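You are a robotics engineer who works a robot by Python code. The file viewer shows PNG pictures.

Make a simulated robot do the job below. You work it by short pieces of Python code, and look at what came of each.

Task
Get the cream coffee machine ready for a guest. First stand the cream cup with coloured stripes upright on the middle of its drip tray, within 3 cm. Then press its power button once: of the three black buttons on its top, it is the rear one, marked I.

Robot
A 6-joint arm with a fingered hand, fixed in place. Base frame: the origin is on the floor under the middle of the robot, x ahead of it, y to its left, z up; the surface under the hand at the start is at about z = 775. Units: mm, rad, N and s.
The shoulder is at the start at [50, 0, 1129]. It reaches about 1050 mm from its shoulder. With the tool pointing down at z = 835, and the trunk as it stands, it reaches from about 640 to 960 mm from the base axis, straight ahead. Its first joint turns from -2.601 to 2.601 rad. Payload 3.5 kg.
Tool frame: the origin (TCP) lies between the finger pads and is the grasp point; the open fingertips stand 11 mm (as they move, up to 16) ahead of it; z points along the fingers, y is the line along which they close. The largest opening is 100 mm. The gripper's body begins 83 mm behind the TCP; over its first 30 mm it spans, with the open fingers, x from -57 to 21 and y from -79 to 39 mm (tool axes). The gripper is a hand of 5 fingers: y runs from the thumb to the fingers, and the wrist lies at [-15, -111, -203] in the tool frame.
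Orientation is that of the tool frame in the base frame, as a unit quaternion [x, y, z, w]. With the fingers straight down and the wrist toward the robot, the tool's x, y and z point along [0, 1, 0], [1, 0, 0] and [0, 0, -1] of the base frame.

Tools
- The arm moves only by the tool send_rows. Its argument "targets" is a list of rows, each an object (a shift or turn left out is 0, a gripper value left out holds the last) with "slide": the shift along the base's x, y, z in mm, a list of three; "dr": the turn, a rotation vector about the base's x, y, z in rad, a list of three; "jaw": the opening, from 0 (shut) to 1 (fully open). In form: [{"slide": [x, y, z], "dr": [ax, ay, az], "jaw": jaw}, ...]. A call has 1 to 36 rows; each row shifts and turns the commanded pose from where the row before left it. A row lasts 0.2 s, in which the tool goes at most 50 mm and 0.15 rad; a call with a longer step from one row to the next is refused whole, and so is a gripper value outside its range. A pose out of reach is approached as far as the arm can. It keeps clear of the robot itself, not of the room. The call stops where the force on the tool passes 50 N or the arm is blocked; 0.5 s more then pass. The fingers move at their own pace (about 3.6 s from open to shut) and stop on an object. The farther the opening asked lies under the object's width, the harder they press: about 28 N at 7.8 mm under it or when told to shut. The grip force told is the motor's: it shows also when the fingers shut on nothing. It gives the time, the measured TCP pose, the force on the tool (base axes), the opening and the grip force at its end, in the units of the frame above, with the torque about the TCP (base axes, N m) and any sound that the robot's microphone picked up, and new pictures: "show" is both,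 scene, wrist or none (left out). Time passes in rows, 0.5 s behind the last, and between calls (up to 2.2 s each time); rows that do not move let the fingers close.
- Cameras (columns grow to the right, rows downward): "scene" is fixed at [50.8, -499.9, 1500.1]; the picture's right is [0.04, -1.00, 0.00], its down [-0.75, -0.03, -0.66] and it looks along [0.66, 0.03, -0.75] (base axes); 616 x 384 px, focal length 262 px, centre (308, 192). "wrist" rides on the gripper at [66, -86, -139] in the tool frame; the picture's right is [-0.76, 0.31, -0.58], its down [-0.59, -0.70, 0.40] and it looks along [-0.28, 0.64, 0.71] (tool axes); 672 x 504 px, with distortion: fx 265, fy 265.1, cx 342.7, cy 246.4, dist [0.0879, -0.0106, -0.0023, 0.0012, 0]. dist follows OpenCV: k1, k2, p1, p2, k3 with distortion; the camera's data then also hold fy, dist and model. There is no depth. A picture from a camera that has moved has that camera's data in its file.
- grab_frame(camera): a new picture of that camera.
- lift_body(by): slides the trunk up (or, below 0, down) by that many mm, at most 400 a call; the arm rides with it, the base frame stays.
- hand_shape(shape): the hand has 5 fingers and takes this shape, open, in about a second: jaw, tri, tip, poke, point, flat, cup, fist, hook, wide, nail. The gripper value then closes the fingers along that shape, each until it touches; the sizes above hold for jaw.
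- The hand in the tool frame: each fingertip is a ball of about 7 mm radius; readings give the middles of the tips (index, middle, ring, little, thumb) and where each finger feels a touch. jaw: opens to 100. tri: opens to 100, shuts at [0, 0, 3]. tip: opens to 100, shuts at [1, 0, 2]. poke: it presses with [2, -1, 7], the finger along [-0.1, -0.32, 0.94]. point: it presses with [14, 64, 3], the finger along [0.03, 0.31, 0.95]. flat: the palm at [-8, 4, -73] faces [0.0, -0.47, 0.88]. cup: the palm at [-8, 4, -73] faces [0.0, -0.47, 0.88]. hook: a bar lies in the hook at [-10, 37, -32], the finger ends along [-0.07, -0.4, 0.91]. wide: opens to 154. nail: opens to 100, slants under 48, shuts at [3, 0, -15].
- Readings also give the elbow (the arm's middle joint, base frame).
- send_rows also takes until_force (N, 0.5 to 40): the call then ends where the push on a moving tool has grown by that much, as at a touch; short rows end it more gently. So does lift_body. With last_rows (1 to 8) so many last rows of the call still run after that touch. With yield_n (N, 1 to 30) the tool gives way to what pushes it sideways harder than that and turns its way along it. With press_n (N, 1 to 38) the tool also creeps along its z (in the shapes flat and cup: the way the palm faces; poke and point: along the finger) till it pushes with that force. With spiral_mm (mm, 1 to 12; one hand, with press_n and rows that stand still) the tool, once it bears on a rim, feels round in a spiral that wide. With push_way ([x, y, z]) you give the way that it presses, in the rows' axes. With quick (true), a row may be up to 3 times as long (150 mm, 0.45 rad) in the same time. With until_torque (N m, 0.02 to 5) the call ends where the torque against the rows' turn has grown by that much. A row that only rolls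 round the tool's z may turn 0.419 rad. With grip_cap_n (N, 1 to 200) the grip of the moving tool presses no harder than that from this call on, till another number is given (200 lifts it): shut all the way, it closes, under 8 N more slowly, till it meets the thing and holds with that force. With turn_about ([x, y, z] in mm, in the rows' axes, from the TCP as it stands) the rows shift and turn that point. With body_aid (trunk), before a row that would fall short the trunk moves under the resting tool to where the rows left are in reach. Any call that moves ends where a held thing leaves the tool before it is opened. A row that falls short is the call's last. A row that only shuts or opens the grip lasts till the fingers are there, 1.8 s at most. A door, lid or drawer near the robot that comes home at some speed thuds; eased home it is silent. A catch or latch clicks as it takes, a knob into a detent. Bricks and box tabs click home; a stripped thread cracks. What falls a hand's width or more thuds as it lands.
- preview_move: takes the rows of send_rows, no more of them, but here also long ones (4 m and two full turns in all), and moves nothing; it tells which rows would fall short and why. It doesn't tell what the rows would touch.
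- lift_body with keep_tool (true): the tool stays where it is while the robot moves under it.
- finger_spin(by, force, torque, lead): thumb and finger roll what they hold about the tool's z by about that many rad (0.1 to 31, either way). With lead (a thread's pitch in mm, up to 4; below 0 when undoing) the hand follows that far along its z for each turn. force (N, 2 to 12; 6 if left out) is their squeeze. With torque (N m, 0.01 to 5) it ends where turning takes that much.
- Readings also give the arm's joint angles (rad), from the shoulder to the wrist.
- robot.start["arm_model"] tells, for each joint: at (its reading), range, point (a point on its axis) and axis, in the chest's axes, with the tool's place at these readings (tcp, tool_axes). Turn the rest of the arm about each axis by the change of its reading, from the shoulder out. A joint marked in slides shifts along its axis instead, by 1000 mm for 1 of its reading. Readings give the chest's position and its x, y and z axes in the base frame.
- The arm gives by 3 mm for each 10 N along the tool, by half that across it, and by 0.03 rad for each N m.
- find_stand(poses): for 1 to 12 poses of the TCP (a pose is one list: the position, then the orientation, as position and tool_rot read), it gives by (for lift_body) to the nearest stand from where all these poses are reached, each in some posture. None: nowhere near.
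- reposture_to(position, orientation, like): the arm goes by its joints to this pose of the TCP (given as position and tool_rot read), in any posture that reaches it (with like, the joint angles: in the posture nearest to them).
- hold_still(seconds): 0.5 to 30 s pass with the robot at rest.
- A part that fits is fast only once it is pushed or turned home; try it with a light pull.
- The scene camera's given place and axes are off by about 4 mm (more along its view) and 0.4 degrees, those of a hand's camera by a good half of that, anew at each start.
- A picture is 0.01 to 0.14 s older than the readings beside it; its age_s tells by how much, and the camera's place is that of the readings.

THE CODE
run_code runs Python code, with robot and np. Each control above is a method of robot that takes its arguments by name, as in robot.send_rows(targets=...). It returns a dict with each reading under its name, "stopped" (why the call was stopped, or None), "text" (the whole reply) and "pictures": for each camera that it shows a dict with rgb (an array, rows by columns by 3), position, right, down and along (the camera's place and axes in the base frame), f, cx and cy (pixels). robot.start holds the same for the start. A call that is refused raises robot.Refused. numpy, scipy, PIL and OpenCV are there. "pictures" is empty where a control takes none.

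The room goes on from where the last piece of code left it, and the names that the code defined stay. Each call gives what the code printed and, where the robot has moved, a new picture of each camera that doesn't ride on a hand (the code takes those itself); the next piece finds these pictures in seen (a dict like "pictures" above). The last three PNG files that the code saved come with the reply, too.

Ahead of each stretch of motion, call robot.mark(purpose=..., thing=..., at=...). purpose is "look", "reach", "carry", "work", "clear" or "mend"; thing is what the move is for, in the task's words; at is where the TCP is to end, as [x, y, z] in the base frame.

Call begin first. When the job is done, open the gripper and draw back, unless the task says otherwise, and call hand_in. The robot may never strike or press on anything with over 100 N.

Request:
begin()

```text
The code runs in /workdir/runs/start0.
time: 0.0
position: [488.8, -379.1, 1210.7]
tool_rot: [0.707, 0.707, 0.001, 0.001]
wrist_force: [-0.7, -0.2, -1.4]
moment: [0.0, -0.01, 0.01]
opening: 100.0
grip_force: 0.0
shape: jaw
fingertips: [[6.3, 55.4, 0.7], [-11.6, 56.8, 4.5], [-27.6, 57.4, 0.2], [-43.5, 52.4, -20.7], [0.2, -57.9, 2.8]]
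joint angles: [0.874, 2.075, 0.0, 0.106, 0.482, -1.62, -0.738]
elbow: [323.6, -326.4, 1362.8]
trunk travel left (down, up): [-624.0, 86.0]
chest position: [-1.8, -0.2, 1129.1]
chest axes: [[1.0, 0.0002, 0.0011], [-0.0002, 1.0, 0.0002], [-0.0011, -0.0002, 1.0]]
at 0 s; pictures: scene
```

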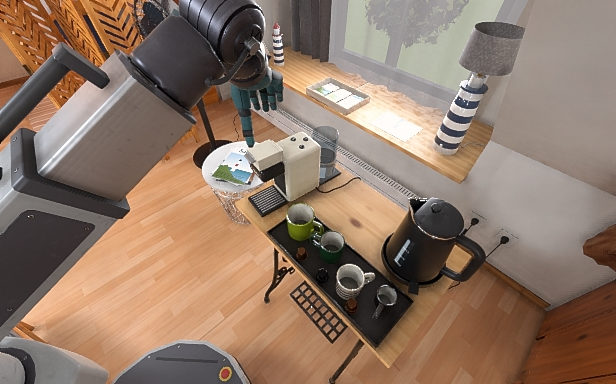

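```python
from PIL import Image
import cv2
print({k:v for k,v in robot.start.items() if k not in('pictures',)})
s=robot.grab_frame(camera='scene'); w=robot.grab_frame(camera='wrist')
print(s['text']);print(w['text'])
S0=s['pictures']['scene'];W0=w['pictures']['wrist']
print({k:v for k,v in S0.items() if k!='rgb'});print({k:v for k,v in W0.items() if k!='rgb'})
def crop(p,box,sc,name):
    im=Image.fromarray(p['rgb']).crop(box); im=im.resize((int(im.width*sc),int(im.height*sc)),Image.LANCZOS); im.save(name)
crop(S0,(220,110,440,350),5,'s.png')
crop(W0,(0,0,672,504),2,'w.png')
```

```text
{'stopped': None, 'text': 'time: 0.0\nposition: [488.8, -379.1, 1210.7]\ntool_rot: [0.707, 0.707, 0.001, 0.001]\nwrist_force: [-0.7, -0.2, -1.4]\nmoment: [0.0, -0.01, 0.01]\nopening: 100.0\ngrip_force: 0.0\nshape: jaw\nfingertips: [[6.3, 55.4, 0.7], [-11.6, 56.8, 4.5], [-27.6, 57.4, 0.2], [-43.5, 52.4, -20.7], [0.2, -57.9, 2.8]]\njoint angles: [0.874, 2.075, 0.0, 0.106, 0.482, -1.62, -0.738]\nelbow: [323.6, -326.4, 1362.8]\ntrunk travel left (down, up): [-624.0, 86.0]\nchest position: [-1.8, -0.2, 1129.1]\nchest axes: [[1.0, 0.0002, 0.0011], [-0.0002, 1.0, 0.0002], [-0.0011, -0.0002, 1.0]]', 'time': 0.0, 'position': [488.8, -379.1, 1210.7], 'tool_rot': [0.707, 0.707, 0.001, 0.001], 'wrist_force': [-0.7, -0.2, -1.4], 'moment': [0.0, -0.01, 0.01], 'opening': 100.0, 'grip_force': 0.0, 'shape': 'jaw', 'fingertips': [[6.3, 55.4, 0.7], [-11.6, 56.8, 4.5], [-27.6, 57.4, 0.2], [-43.5, 52.4, -20.7], [0.2, -57.9, 2.8]], 'joint angles': [0.874, 2.075, 0.0, 0.106, 0.482, -1.62, -0.738], 'elbow': [323.6, -326.4, 1362.8], 'trunk travel left (down, up)': [-624.0, 86.0], 'chest position': [-1.8, -0.2, 1129.1], 'chest axes': [[1.0, 0.0002, 0.0011], [-0.0002, 1.0, 0.0002], [-0.0011, -0.0002, 1.0]], 'arm_model':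 {'at': [0.87511, 2.07537, 0.0, 0.10577, 0.48084, -1.61932, -0.7381], 'range': [[-2.56563, 2.56563], [0.66323, 2.40855], [0.0, 0.0], [0.0, 0.33161], [-2.86234, 2.86234], [-2.00713, 2.00713], [-3.00197, 3.00197]], 'point': [[51.1, 0.2, -129.8], [51.2, 0.2, 0.2], [253.4, -241.6, 174.1], [324.0, -326.1, 234.9], [324.0, -326.1, 234.9], [380.2, -393.3, 283.2], [419.3, -393.3, 231.3]], 'axis': [[-0.0011, -0.0002, -1.0], [-0.7676, -0.6409, 0.001], [0.0, 0.0, 0.0], [0.5616, -0.6718, 0.483], [0.5616, -0.6718, 0.483], [-0.5376, -0.74, -0.4042], [0.601, -0.0001, -0.7993]], 'slides': [False, False, False, True, False, False, False], 'tcp': [491.2, -378.3, 80.2], 'tool_axes': [[-0.0002, 1.0, -0.0003], [1.0, 0.0002, -0.001], [-0.001, -0.0003, -1.0]]}}
taken
taken
{'position': array([  50.8, -499.9, 1500.1]), 'right': array([ 0.0409, -0.9992,  0.    ]), 'down': array([-0.7483, -0.0306, -0.6627]), 'along': array([ 0.6621,  0.0271, -0.7489]), 'f': 261.9, 'cx': 308.0, 'cy': 192.0, 'age_s': 0.045}
{'position': array([ 402.3, -312.9, 1348.4]), 'right': array([ 0.3076, -0.7565,  0.5771]), 'down': array([-0.7022, -0.5897, -0.3988]), 'along': array([ 0.642 , -0.2826, -0.7127]), 'f': 265.0, 'cx': 342.7, 'cy': 246.4, 'fy': 265.1, 'dist': array([ 0.0879, -0.0106, -0.0023,  0.0012,  0.    ]), 'model': 'radial', 'age_s': 0.021}
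at 0 s; pictures: s.png, w.png
```

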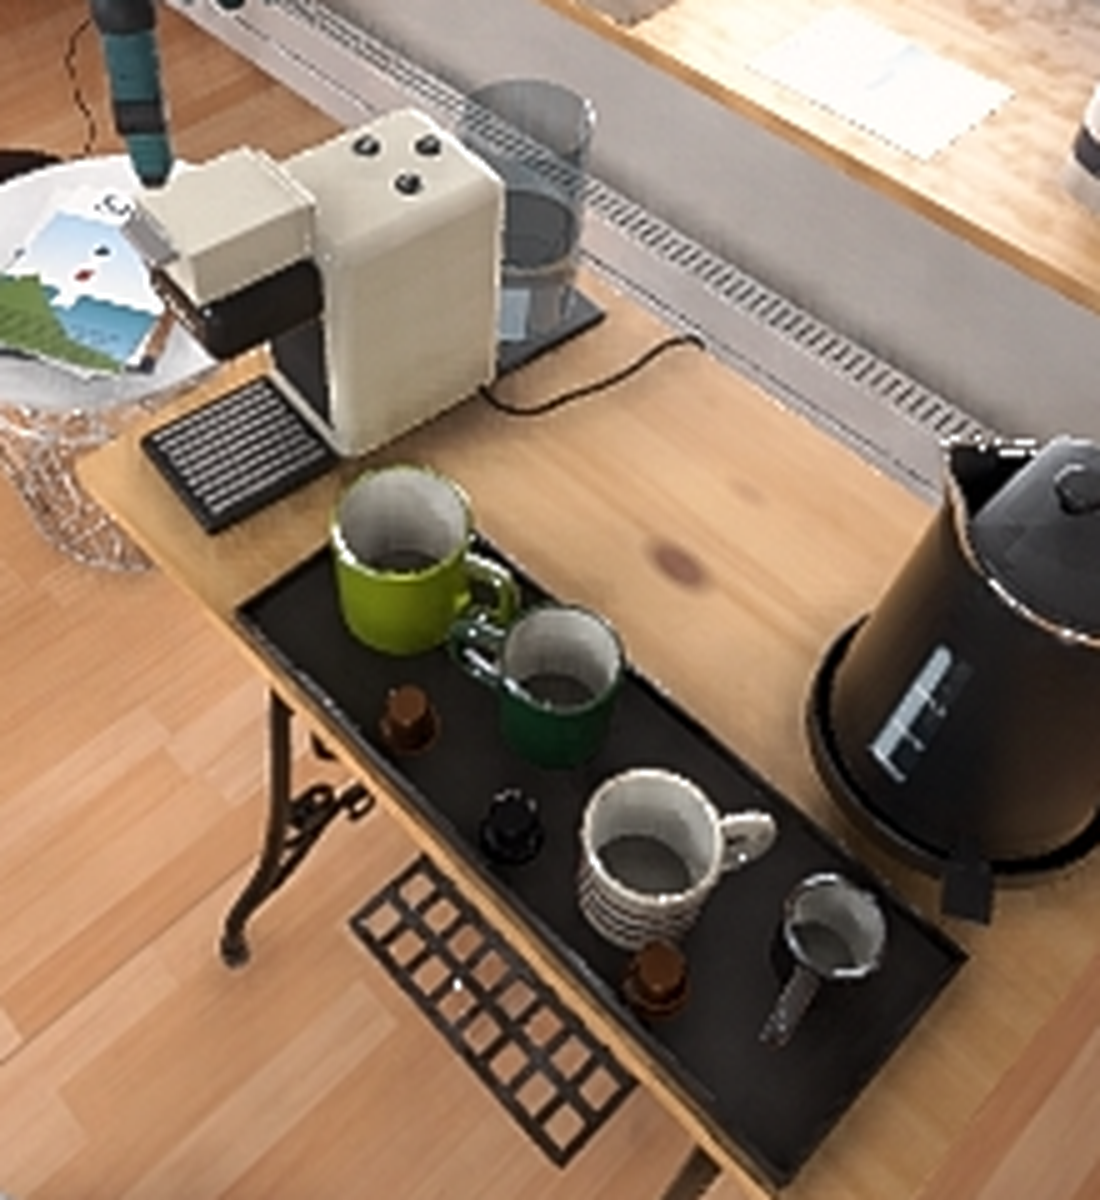

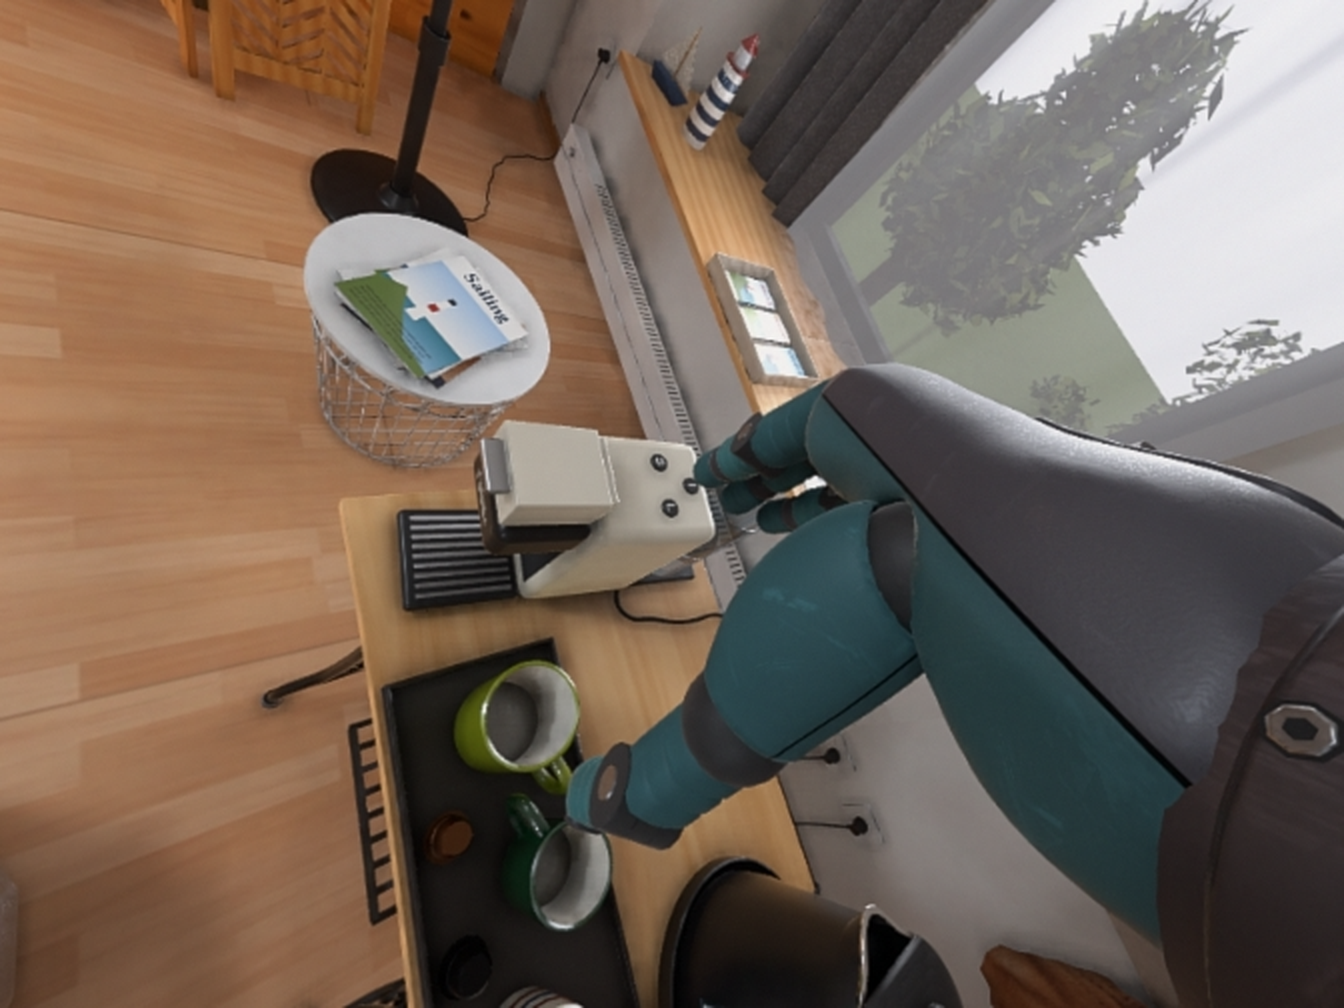

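```python
from scipy.spatial.transform import Rotation as Rot
from PIL import ImageDraw
np.set_printoptions(precision=3,suppress=True)
def avg(cam,n=6):
    ps=[robot.grab_frame(camera=cam)['pictures'][cam] for _ in range(n)]
    p=dict(ps[0]); p['rgb']=np.mean([q['rgb'].astype(float) for q in ps],0).round().astype(np.uint8); return p
S0=avg('scene');W0=avg('wrist')
def ray(p,u,v):
    if 'dist' in p:
        K=np.array([[p['f'],0,p['cx']],[0,p['fy'],p['cy']],[0,0,1.]])
        x,y=cv2.undistortPointsIter(np.array([[[u,v]]],float),K,np.array(p['dist']),None,None,(3,50,1e-9))[0,0]
    else: x,y=(u-p['cx'])/p['f'],(v-p['cy'])/p['f']
    d=x*np.array(p['right'])+y*np.array(p['down'])+np.array(p['along']); return np.array(p['position']),d/np.linalg.norm(d)
def proj(p,P):
    P=np.atleast_2d(np.array(P,float))-p['position']; c=np.stack([P@p['right'],P@p['down'],P@p['along']],1)
    if 'dist' in p:
        K=np.array([[p['f'],0,p['cx']],[0,p['fy'],p['cy']],[0,0,1.]])
        return cv2.projectPoints(c,np.zeros(3),np.zeros(3),K,np.array(p['dist']))[0][:,0]
    return c[:,:2]/c[:,2:]*p['f']+[p['cx'],p['cy']]
def onz(p,u,v,z):
    o,d=ray(p,u,v); return o+d*(z-o[2])/d[2]
def tri(*obs):
    A=np.zeros((3,3));b=np.zeros(3);rs=[ray(*o) for o in obs]
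    for o,d in rs: M=np.eye(3)-np.outer(d,d);A+=M;b+=M@o
    X=np.linalg.solve(A,b); return X,[round(float(np.linalg.norm(np.cross(X-o,d))),1) for o,d in rs]
def gcrop(p,box,sc,name,step=10,lines=(),gamma=1):
    a=(255*(p['rgb']/255.)**gamma).astype(np.uint8)
    im=Image.fromarray(a).crop(box); im=im.resize((int(im.width*sc),int(im.height*sc)),Image.BICUBIC); d=ImageDraw.Draw(im)
    f=lambda u,v:((u-box[0]+.5)*sc,(v-box[1]+.5)*sc)
    for u in range(-(-box[0]//step)*step,box[2],step):
        d.text((f(u,0)[0]-8,0),str(u),fill=(255,255,0))
        for v in range(-(-box[1]//step)*step,box[3],step):
            x,y=f(u,v); d.ellipse((x-1,y-1,x+1,y+1),fill=(0,255,255))
    for v in range(-(-box[1]//step)*step,box[3],step): d.text((0,f(0,v)[1]-5),str(v),fill=(255,255,0))
    for L in lines:
        q=[f(*x) for x in proj(p,L)]
        if len(q)==1: x,y=q[0]; d.line((x-5,y,x+5,y),fill=(255,0,0)); d.line((x,y-5,x,y+5),fill=(255,0,0))
        else: d.line(q,fill=(255,0,0))
    im.save(name)
gcrop(S0,(235,120,345,230),10,'a.png')
gcrop(W0,(185,195,375,325),7,'b.png')
gcrop(S0,(300,225,410,325),10,'c.png',gamma=.7)
```

```text
at 0 s; pictures: a.png, b.png, c.png
```

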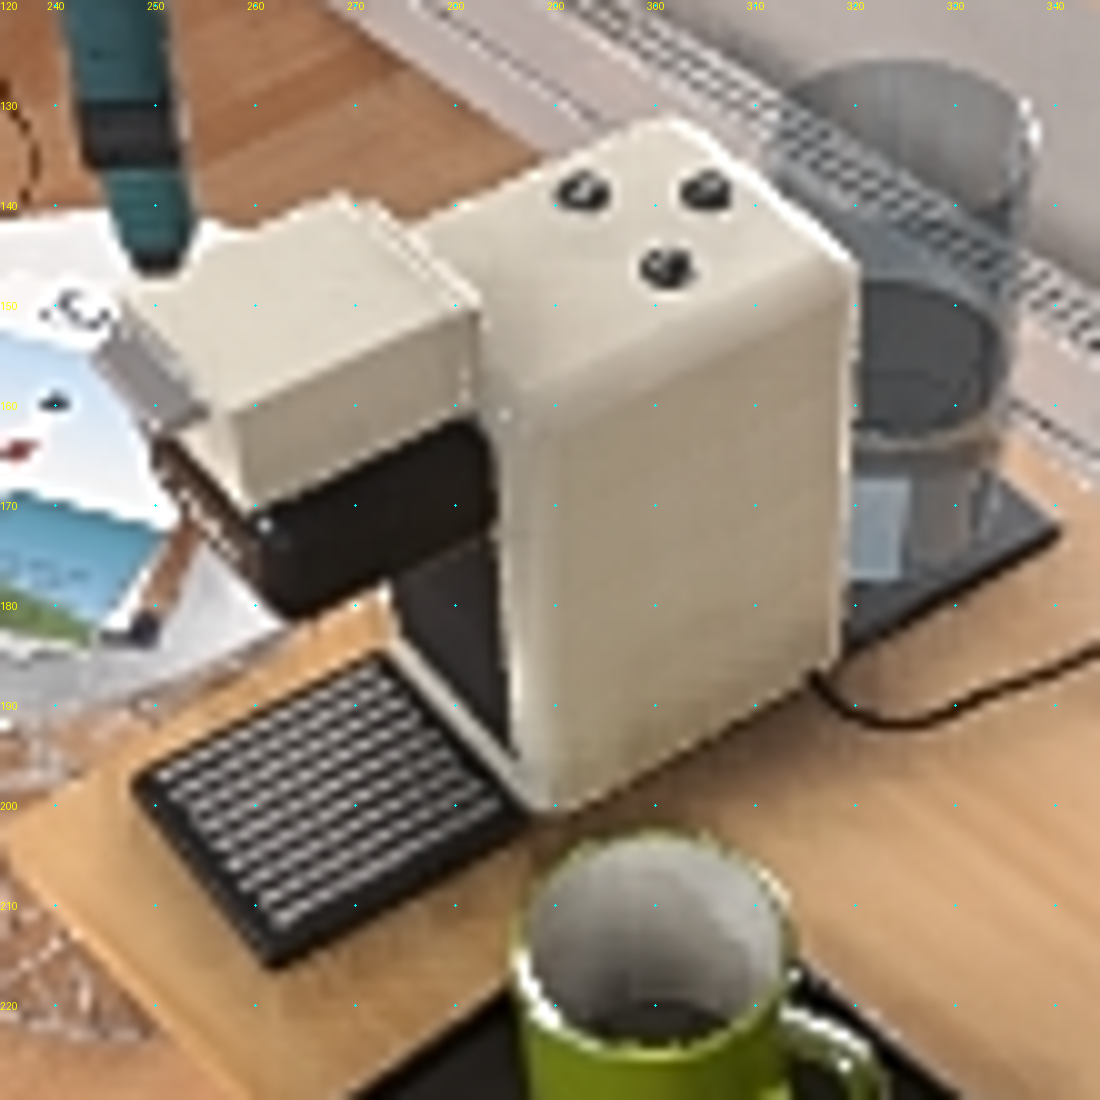

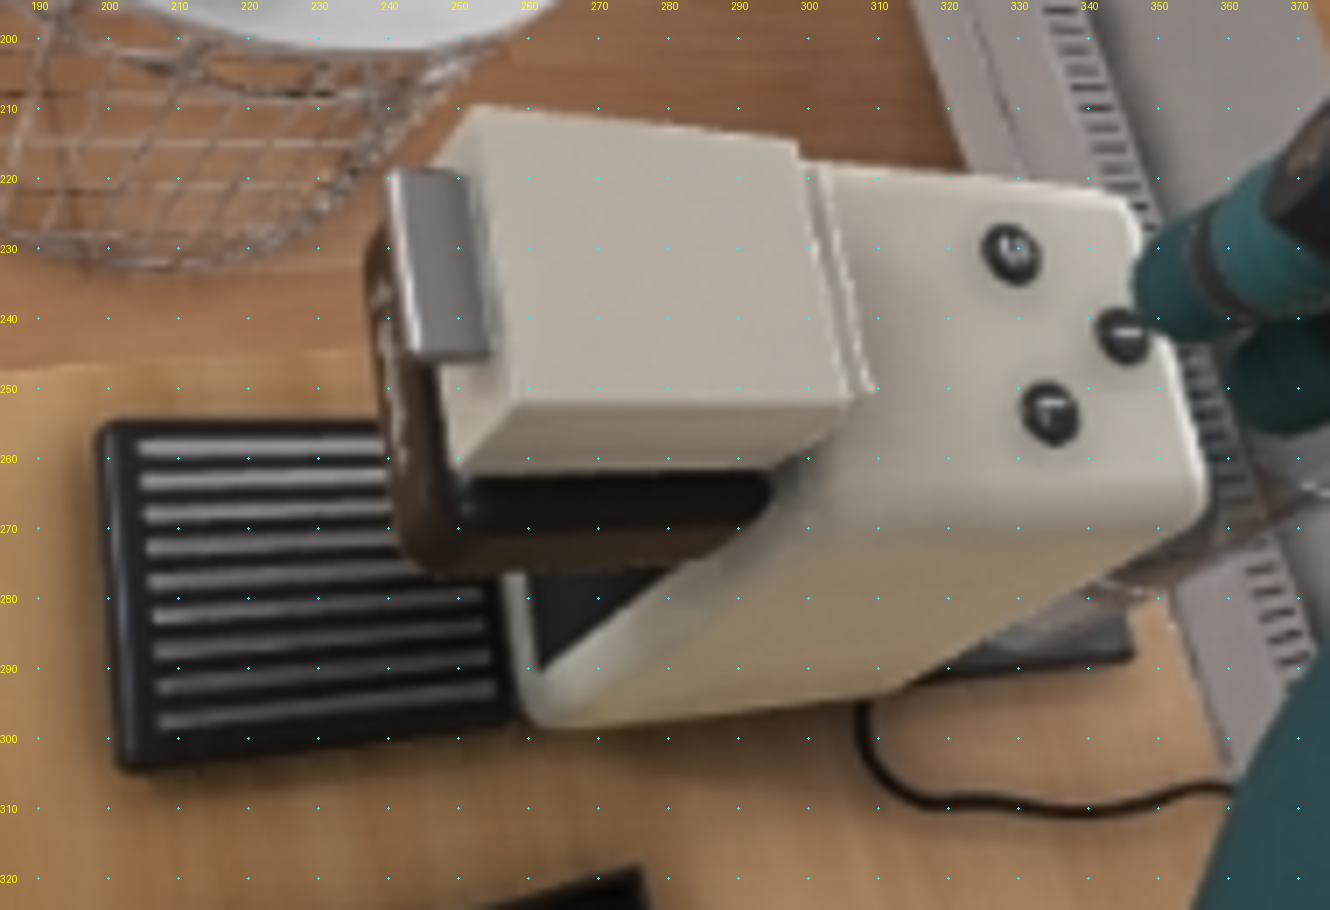

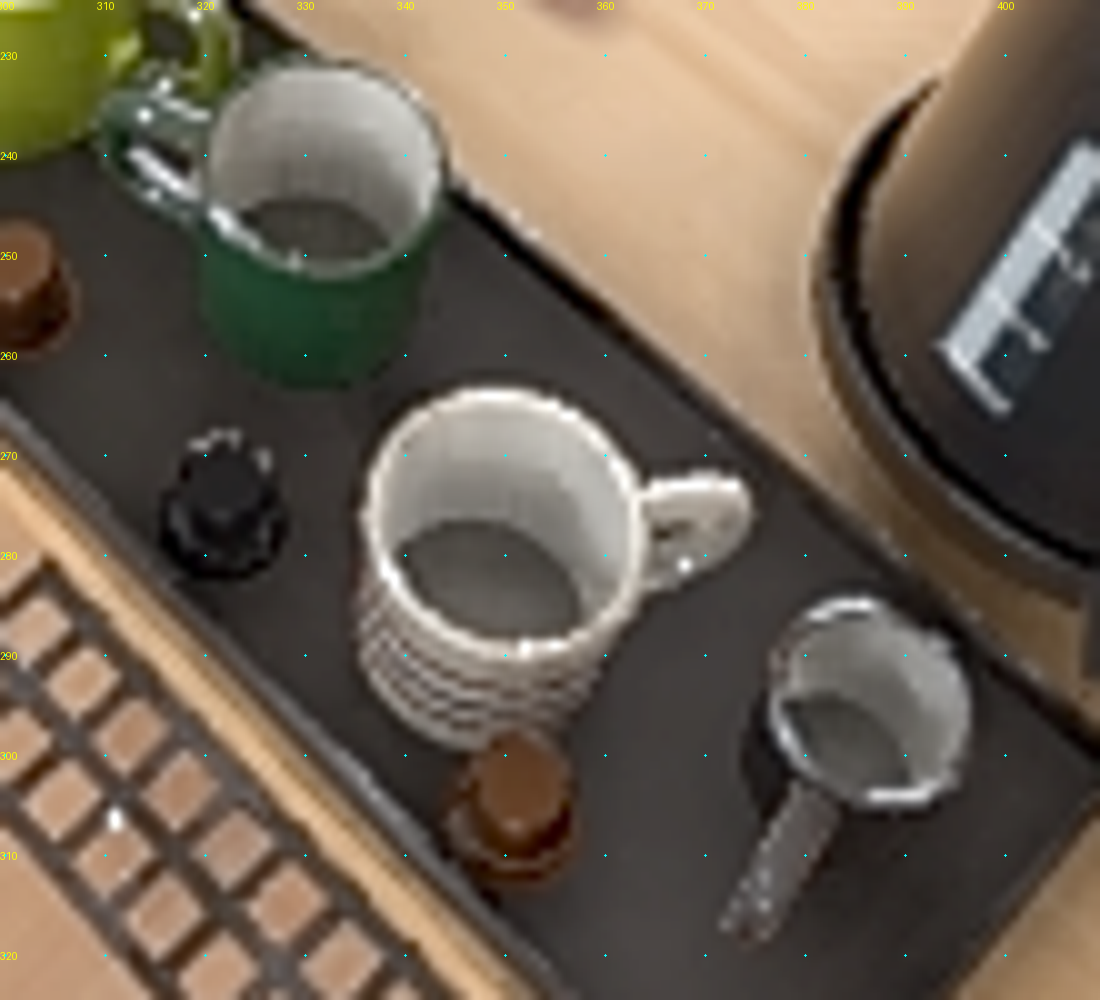

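```python
pts={'S':((292.7,138.3),(329,230.6)),'L':((301,146.1),(334.7,253.3)),'I':((305.1,138.3),(345,242.2)),
'lidFR':((257.7,160.5),(258,252)),'lidBR':((281,150.5),(305,251.5)),'lidBL':((268.3,139),(298,215)),'lidFL':((246,148.5),(252.3,209.7)),
'trayFL':((247.8,197.8),(198.5,255)),'trayFR':((261.7,216),(202,304.5)),'trayBR':((287,200.8),(258.5,297.5)),
'bar9F':((262,211.7),(207.3,297.7)),'bar9B':((284,199.4),(255,292.8)),'bar1F':((250.2,197.3),(204.5,258.4)),
'tableFL':((235,203.5),(170,249.5)),'ktrayFL':((267,231.5),(191.5,343)),'tankbase':((340.3,172.5),(346.3,288)),
'panelBR':((285.8,195.8),(262,290.3)),'leverFR':((250.5,162.5),(244,245.5)),'leverFL':((243.5,155),(240.3,219))}
P={}
for k,(a,b) in pts.items():
    P[k],e=tri((S0,*a),(W0,*b)); print(k,P[k].round(1),e)
for z in (840,850,860,870):
    q=[onz(S0,*a,z) for a in [(335.8,276),(364,278),(349,263.2),(351.5,290.3)]]
    print(z,np.round(q,1).tolist(), onz(S0,374.5,275,z-10))
print(onz(S0,347,299.3,780),onz(S0,335.3,287,780))
gcrop(W0,(170,310,400,504),6,'b.png',gamma=.7)
```

```text
S [ 750.2 -421.3  973.4] [0.5, 0.5]
L [ 712.  -451.2  973.4] [1.3, 1.3]
I [ 752.1 -462.   973.4] [0.7, 0.7]
lidFR [ 605.4 -334.  1001.4] [0.1, 0.1]
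lidBR [ 658.5 -394.5  996.4] [0.3, 0.3]
lidBL [ 706.1 -351.  1002.5] [1.4, 1.4]
lidFL [ 660.3 -290.2  999.8] [1.3, 1.3]
trayFL [ 655.3 -256.6  774.6] [0.1, 0.1]
trayFR [ 574.4 -321.1  777.6] [0.7, 0.7]
trayBR [ 639.4 -402.7  785.6] [1.7, 1.7]
bar9F [ 587.8 -320.9  784.2] [0.6, 0.6]
bar9B [ 644.1 -391.2  786.6] [1.2, 1.2]
bar1F [ 650.7 -269.1  784.3] [1.4, 1.4]
tableFL [ 642.5 -209.2  755.4] [0.6, 0.6]
ktrayFL [ 510.5 -348.3  781.2] [0.1, 0.1]
tankbase [ 799.  -597.8  778.1] [1.7, 1.7]
panelBR [ 650.7 -398.4  799.7] [1.9, 1.9]
leverFR [ 605.1 -312.9  994. ] [0.9, 0.9]
leverFL [ 639.3 -285.6  992.2] [1.2, 1.2]
840 [[343.6, -560.9, 840.0], [341.1, -634.2, 840.0], [381.2, -597.7, 840.0], [307.5, -599.4, 840.0]] [ 355.017 -665.034  830.   ]
850 [[339.1, -559.9, 850.0], [336.8, -632.1, 850.0], [376.2, -596.2, 850.0], [303.7, -597.9, 850.0]] [ 350.477 -662.57   840.   ]
860 [[334.7, -559.0, 860.0], [332.4, -630.1, 860.0], [371.2, -594.7, 860.0], [299.8, -596.4, 860.0]] [ 345.937 -660.105  850.   ]
870 [[330.3, -558.1, 870.0], [328.0, -628.1, 870.0], [366.2, -593.3, 870.0], [295.9, -594.9, 870.0]] [ 341.398 -657.641  860.   ]
[ 305.99  -594.626  780.   ] [ 338.269 -564.068  780.   ]
at 0 s; pictures: b.png
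```

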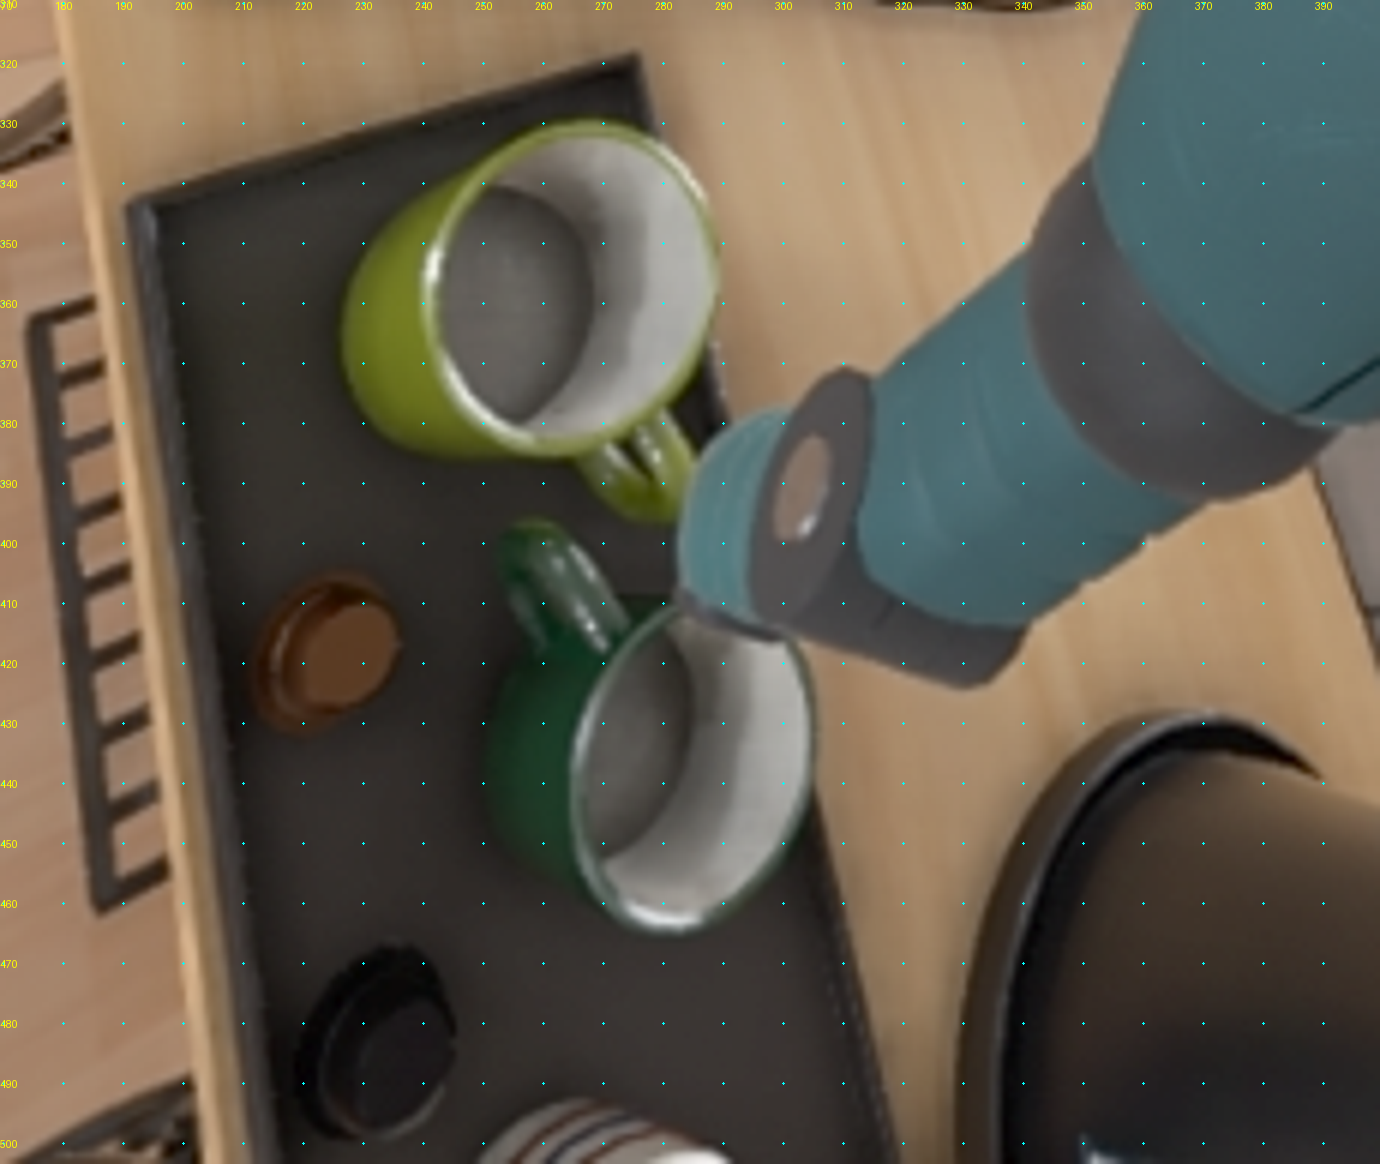

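```python
from scipy.optimize import least_squares
TC=np.array([647.4,-330.2,0]); az=np.radians(-51); U=np.array([np.cos(az),np.sin(az),0]); V=np.array([-np.sin(az),np.cos(az),0]); Z=np.array([0,0,1.])
M=lambda u,v,z:TC+u*U+v*V+z*Z
toM=lambda p:np.array([(p-TC)@U,(p-TC)@V,p[2]])
for k in P: print(k,toM(P[k]).round(1))
def onv(p,u_,v_,v):
    o,d=ray(p,u_,v_); return toM(o+d*(v-(o-TC)@V)/(d@V))
for v in(-34,-38,-42):
    print(v,[onv(S0,*a,v).round(0) for a in[(264,181),(283,172),(260,171),(260.5,179)]],[onv(W0,*a,v).round(0) for a in[(246,277),(284,274),(250,266)]])
def circ(c,r,z,n=40): 
    t=np.linspace(0,2*np.pi,n); return np.stack([c[0]+r*np.cos(t),c[1]+r*np.sin(t),0*t+z],1)
# capsule seen in both
print('caps top',tri((S0,301,250.8),(W0,227,418.5)))
print('blackcaps top',tri((S0,321.8,272.3),(W0,236.5,485)))
print('lime rim',tri((S0,300,213.8),(W0,264.5,357.5)),'dark rim',tri((S0,332,241.3),(W0,285,437)))
print('ktray',tri((S0,314,215.5),(W0,276,318.5)))
gcrop(S0,(280,195,410,325),8,'c.png',gamma=.7,lines=[circ((339,-596.5),36.3,848),circ((340,-596.5),34,776)])
for z in (800,805): print(onz(S0,351.6,302.3,z))
print(onz(S0,350.5,306.5,777))
```

```text
S [135.5  22.6 973.4]
L [134.7 -26.  973.4]
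I [168.3  -1.6 973.4]
lidFR [ -23.5  -35.  1001.4]
lidBR [ 57.  -31.8 996.4]
lidBL [  53.    32.5 1002.5]
lidFL [-22.9  35.2 999.8]
trayFL [-52.2  52.4 774.6]
trayFR [-53.  -51.  777.6]
trayBR [ 51.3 -51.8 785.6]
bar9F [-44.8 -40.5 784.2]
bar9B [ 45.3 -41.  786.6]
bar1F [-45.4  41.1 784.3]
tableFL [-97.1  72.4 755.4]
ktrayFL [ -72.1 -117.8  781.2]
tankbase [303.3 -50.6 778.1]
panelBR [ 55.1 -40.4 799.7]
leverFR [-40. -22. 994.]
leverFL [-39.8  21.7 992.2]
-34 [array([-15., -34., 911.]), array([ 55., -34., 910.]), array([-22., -34., 959.]), array([-25., -34., 927.])] [array([ -2., -34., 882.]), array([ 69., -34., 887.]), array([-14., -34., 940.])]
-38 [array([-17., -38., 916.]), array([ 53., -38., 914.]), array([-24., -38., 963.]), array([-27., -38., 931.])] [array([ -7., -38., 895.]), array([ 63., -38., 900.]), array([-18., -38., 951.])]
-42 [array([-19., -42., 920.]), array([ 51., -42., 919.]), array([-25., -42., 967.]), array([-29., -42., 935.])] [array([-11., -42., 908.]), array([ 56., -42., 912.]), array([-23., -42., 962.])]
caps top (array([ 435.891, -463.978,  799.986]), [0.9, 0.9])
blackcaps top (array([ 371.382, -526.571,  799.97 ]), [1.2, 1.2])
lime rim (array([ 525.37 , -455.87 ,  862.101]), [0.5, 0.5]) dark rim (array([ 443.076, -552.595,  847.755]), [0.3, 0.3])
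ktray (array([ 675.391, -497.197,  650.95 ]), [1.6, 1.6])
[ 291.722 -603.505  800.   ]
[ 290.001 -602.765  805.   ]
[ 288.616 -603.234  777.   ]
at 0 s; pictures: c.png
```

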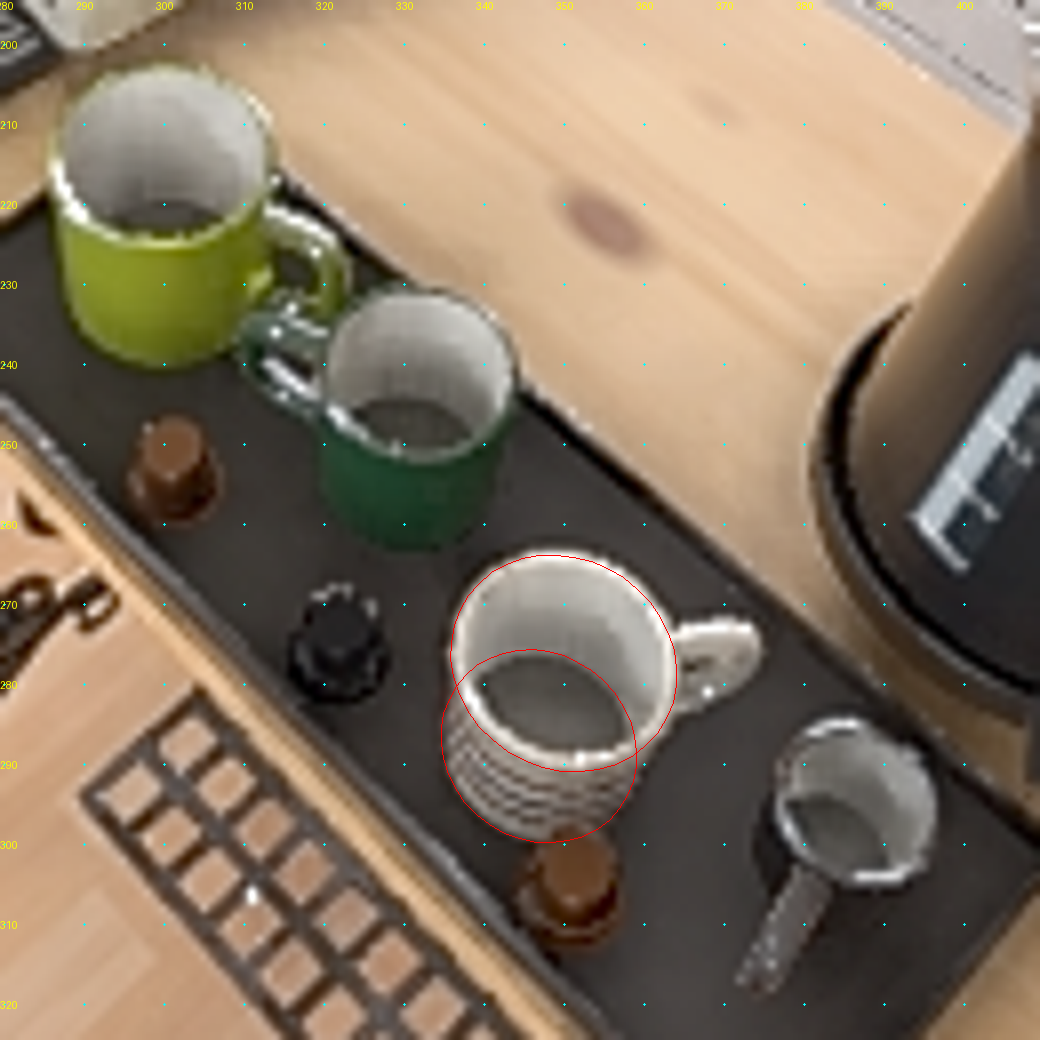

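```python
from scipy.spatial.transform import Slerp
AM=robot.start['arm_model']
def fk(q):
    R=np.array(AM['tool_axes']).T.copy(); p=np.array(AM['tcp'],float)
    for i in range(6,-1,-1):
        ax=np.array(AM['axis'][i]); d=q[i]-AM['at'][i]
        if not ax.any(): continue
        if AM['slides'][i]: p=p+ax*d*1000
        else:
            r=Rot.from_rotvec(ax/np.linalg.norm(ax)*d).as_matrix(); o=np.array(AM['point'][i]); p=o+r@(p-o); R=r@R
    return p,R
def ik(p,R,q0,chest=(-1.8,-0.2,1129.1)):
    def f(x):
        a,b=fk(x); return np.r_[(a+chest-p)/300,Rot.from_matrix(b@R.as_matrix().T).as_rotvec(),x[2]]
    return least_squares(f,q0).x
def ori(phi,th,roll=0):
    phi,th=np.radians([phi,th]); a=np.array([np.cos(phi),np.sin(phi),0])
    z=a*np.cos(th)-Z*np.sin(th); x=a*np.sin(th)+Z*np.cos(th); y=np.cross(z,x)
    return Rot.from_rotvec(-a*np.radians(roll))*Rot.from_matrix(np.stack([x,y,z],1))
def rows_of(p0,R0,poses,jaws=None):
    out=[]
    for i,(p,R) in enumerate(poses):
        r={'slide':[float(x) for x in (np.array(p)-p0)],'dr':[float(x) for x in (R*R0.inv()).as_rotvec()]}
        if jaws is not None and jaws[i] is not None: r['jaw']=float(jaws[i])
        out.append(r); p0=np.array(p,float);R0=R
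    print('n',len(out),'max step',max(np.linalg.norm(r['slide']) for r in out).round(1),max(np.linalg.norm(r['dr']) for r in out).round(3))
    return out
def ease(n,a=.25):
    t=(np.arange(n)+.5)/n; v=np.minimum(1,np.minimum(t,1-t)/a); return np.clip(np.cumsum(v)/v.sum(),0,1)
def bez(C,s):
    C=[np.array(c,float) for c in C]
    while len(C)>1: C=[a*(1-s)+b*s for a,b in zip(C,C[1:])]
    return C[0]
def path(C,R0,R1,n,rend=1.,rstart=0.):
    sl=Slerp([0,1],Rot.concatenate([R0,R1]))
    return [(bez(C,s),sl(float(np.clip((s-rstart)/(rend-rstart),0,1)))) for s in ease(n)]
def showq(poses,q,chest=(-1.8,-0.2,1129.1),k=2):
    for i,(p,R) in enumerate(poses):
        q=ik(np.array(p),R,q,np.array(chest))
        if i%k==0 or i==len(poses)-1: print(i,np.round(p),q.round(2),'ext',round(q[3]*1000))
    return q
p0=np.array(robot.start['position']);R0=Rot.from_quat(robot.start['tool_rot']);q0=np.array(robot.start['joint angles'])
Rg=ori(-50,40); CUP=np.array([339.5,-596.5,834]); a1=np.array([np.cos(np.radians(-50)),np.sin(np.radians(-50)),0])
PRE=CUP-10*a1+62*Z
ps=path([p0,[420,-480,1100],PRE+[5,5,90],PRE],R0,Rg,26)
q1=showq(ps,q0)
rows=rows_of(p0,R0,ps)
print(robot.preview_move(targets=rows+rows_of(PRE,Rg,[(CUP,Rg),(CUP+[0,0,60],Rg),(CUP+[40,60,110],Rg),(M(-110,0,940),ori(-72,40)),(M(-90,0,855),ori(-72,40)),(M(-5,0,850),ori(-72,40))]))['text'])
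```

```text
0 [ 488. -380. 1209.] [ 0.88  2.08 -0.    0.1   0.49 -1.61 -0.73] ext 104
2 [ 481. -390. 1199.] [ 0.91  2.06 -0.    0.09  0.49 -1.56 -0.7 ] ext 92
4 [ 468. -409. 1178.] [ 0.96  2.02  0.    0.07  0.51 -1.46 -0.63] ext 69
6 [ 448. -437. 1146.] [ 1.02  1.95 -0.    0.04  0.52 -1.29 -0.52] ext 37
8 [ 427. -467. 1112.] [ 1.08  1.87  0.    0.01  0.52 -1.1  -0.38] ext 8
10 [ 406. -494. 1079.] [ 1.11  1.78  0.   -0.02  0.49 -0.91 -0.22] ext -15
12 [ 387. -520. 1046.] [ 1.13  1.69  0.   -0.03  0.42 -0.71 -0.  ] ext -31
14 [ 370. -542. 1013.] [ 1.13  1.59 -0.   -0.04  0.25 -0.53  0.33] ext -39
16 [ 355. -561.  981.] [ 1.11  1.5   0.   -0.04 -0.11 -0.41  0.86] ext -38
18 [ 344. -576.  951.] [ 1.07  1.43  0.   -0.03 -0.59 -0.42  1.54] ext -30
20 [ 337. -585.  923.] [ 1.03  1.37  0.   -0.02 -0.88 -0.53  2.03] ext -16
22 [ 334. -588.  906.] [ 1.    1.35  0.   -0.   -0.98 -0.62  2.26] ext -3
24 [ 333. -589.  897.] [ 0.98  1.33  0.    0.   -1.   -0.68  2.36] ext 4
25 [ 333. -589.  896.] [ 0.98  1.33 -0.    0.   -1.   -0.68  2.37] ext 5
n 26 max step 25.3 0.128
n 6 max step 353.0 0.384
would fall short: row 10, 11, 12, 13, 14, 15, 16, 17, 18, 19, 20, 21, 22, 23, 24, 25, 26, 27, 28, 29, 30, 31, 32 (row 10: joint 3 at its end (1 is at the shoulder); short by 12.0 mm and 0.07 rad; another posture of the arm reaches the last pose; with body_aid the robot looks for a place from which the rows are in reach)
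fingertips at the last pose, as now bent (base frame): [[594.0, -347.0, 853.0], [590.0, -340.0, 838.0], [586.0, -327.0, 827.0], [582.0, -301.0, 829.0], [701.0, -310.0, 847.0]]
at 0 s; pictures: scene
```

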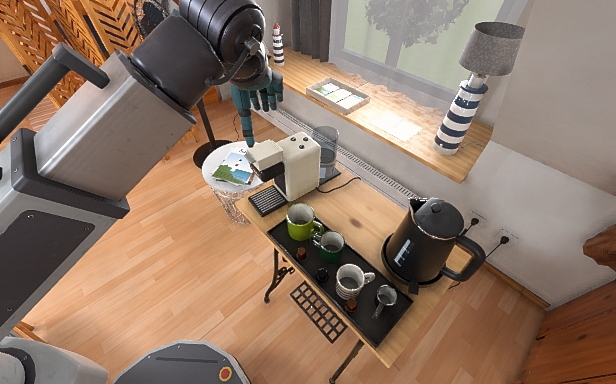

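```python
def pose(p,R): return [float(x) for x in p]+[float(x) for x in R.as_quat()]
for phi in(-45,-50,-55,-60):
    R=ori(phi,40)
    for dz in (0,40,70):
        q=ik(CUP+dz*Z,R,q1); r=robot.find_stand(poses=[pose(CUP+dz*Z,R)])
        print(phi,dz,round(q[3]*1000),r['text'])
print(robot.find_stand(poses=[pose(M(-5,0,848),ori(-72,40))])['text'])
print('kettle base',[onz(S0,*a,785).round() for a in[(381,254),(415,287)]],'knob',[onz(S0,436,208,z).round() for z in(1000,1020,1040)])
print('spout',tri((S0,409.5,198.5),(W0,435,453)))
```

```text
-45 0 25 by: 0.0
-45 40 13 by: 0.0
-45 70 5 by: 0.0
-50 0 32 by: 0.0
-50 40 20 by: 0.0
-50 70 12 by: 0.0
-55 0 41 by: 0.0
-55 40 29 by: 0.0
-55 70 21 by: 0.0
-60 0 51 by: 0.0
-60 40 39 by: 0.0
-60 70 32 by: 0.0
by: -100.0
kettle base [array([ 443., -704.,  785.]), array([ 345., -783.,  785.])] knob [array([ 454., -793., 1000.]), array([ 438., -782., 1020.]), array([ 422., -770., 1040.])]
spout (array([ 500.455, -746.33 ,  980.935]), [2.1, 2.1])
at 0 s; pictures: scene
```

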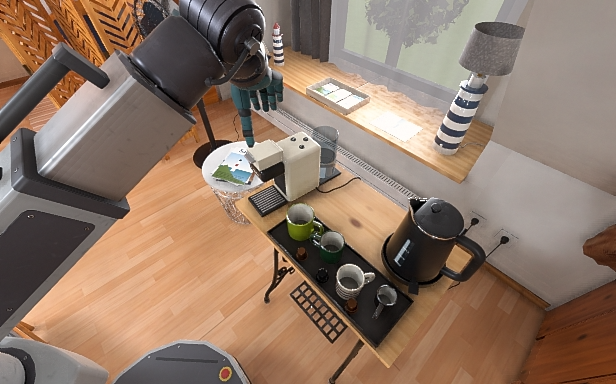

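```python
for dzc in (0,-100):
  for th in (35,40,45):
    for phi in(-20,-51,-62,-72,-80):
        R=ori(phi,th); q=ik(M(-5,0,848),R,np.array([.3,1.3,0,.15,-1.3,-1.4,2.6]),np.array([-1.8,-.2,1129.1+dzc]))
        print(dzc,th,phi,q.round(2), robot.find_stand(poses=[pose(M(-5,0,848),R)])['text'] if dzc==0 else '')
for phi in(-45,-50,-55,-60,-70,-80): print(phi,ik(CUP,ori(phi,40),q1).round(3))
```

```text
0 35 -20 [ 0.33  1.23 -0.    0.05 -1.23 -0.71  2.72] by: 0.0
0 35 -51 [ 0.21  1.28 -0.    0.13 -1.14 -1.31  2.95] by: 0.0
0 35 -62 [ 0.19  1.29 -0.    0.17 -1.1  -1.5   3.02] by: 0.0
0 35 -72 [ 0.19  1.31  0.    0.2  -1.05 -1.65  3.09] by: -100.0
0 35 -80 [ 0.2   1.32 -0.    0.23 -1.01 -1.77  3.14] by: -100.0
0 40 -20 [ 0.33  1.26  0.    0.05 -1.11 -0.75  2.56] by: 0.0
0 40 -51 [ 0.22  1.3  -0.    0.13 -1.07 -1.33  2.85] by: 0.0
0 40 -62 [ 0.21  1.32  0.    0.17 -1.03 -1.51  2.93] by: 0.0
0 40 -72 [ 0.2   1.33 -0.    0.2  -0.98 -1.66  3.01] by: -100.0
0 40 -80 [ 0.21  1.34 -0.    0.23 -0.94 -1.77  3.08] by: -100.0
0 45 -20 [ 0.33  1.29  0.    0.06 -1.   -0.81  2.41] by: 0.0
0 45 -51 [ 0.23  1.33  0.    0.14 -1.   -1.36  2.75] by: 0.0
0 45 -62 [ 0.22  1.34 -0.    0.17 -0.96 -1.53  2.85] by: 0.0
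0 45 -72 [ 0.22  1.35  0.    0.21 -0.92 -1.67  2.94] by: -100.0
0 45 -80 [ 0.23  1.36  0.    0.23 -0.88 -1.78  3.02] by: -100.0
-100 35 -20 [ 0.33  1.42  0.    0.02 -1.05 -0.79  2.47] 
-100 35 -51 [ 0.21  1.44 -0.    0.11 -1.11 -1.38  2.79] 
-100 35 -62 [ 0.19  1.45  0.    0.15 -1.09 -1.57  2.88] 
-100 35 -72 [ 0.19  1.46  0.    0.18 -1.06 -1.73  2.96] 
-100 35 -80 [ 0.2   1.46  0.    0.21 -1.04 -1.84  3.02] 
-100 40 -20 [ 0.33  1.45  0.    0.03 -0.95 -0.85  2.33] 
-100 40 -51 [ 0.22  1.47  0.    0.11 -1.04 -1.41  2.7 ] 
-100 40 -62 [ 0.21  1.47 -0.    0.15 -1.03 -1.59  2.8 ] 
-100 40 -72 [ 0.2   1.48  0.    0.19 -1.   -1.74  2.89] 
-100 40 -80 [ 0.21  1.48  0.    0.21 -0.97 -1.85  2.96] 
-100 45 -20 [ 0.33  1.48  0.    0.04 -0.87 -0.92  2.21] 
-100 45 -51 [ 0.23  1.49  0.    0.12 -0.97 -1.45  2.61] 
-100 45 -62 [ 0.22  1.5  -0.    0.16 -0.96 -1.62  2.72] 
-100 45 -72 [ 0.22  1.5  -0.    0.19 -0.94 -1.76  2.82] 
-100 45 -80 [ 0.23  1.5  -0.    0.22 -0.91 -1.87  2.9 ] 
-45 [ 1.01   1.215 -0.     0.025 -1.104 -0.528  2.454]
-50 [ 0.977  1.22   0.     0.032 -1.131 -0.632  2.536]
-55 [ 0.946  1.226  0.     0.041 -1.141 -0.735  2.601]
-60 [ 0.918  1.232  0.     0.051 -1.142 -0.836  2.655]
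-70 [ 0.873  1.248  0.     0.075 -1.125 -1.032  2.748]
-80 [ 0.841  1.264 -0.     0.104 -1.096 -1.215  2.828]
at 0 s; pictures: scene
```

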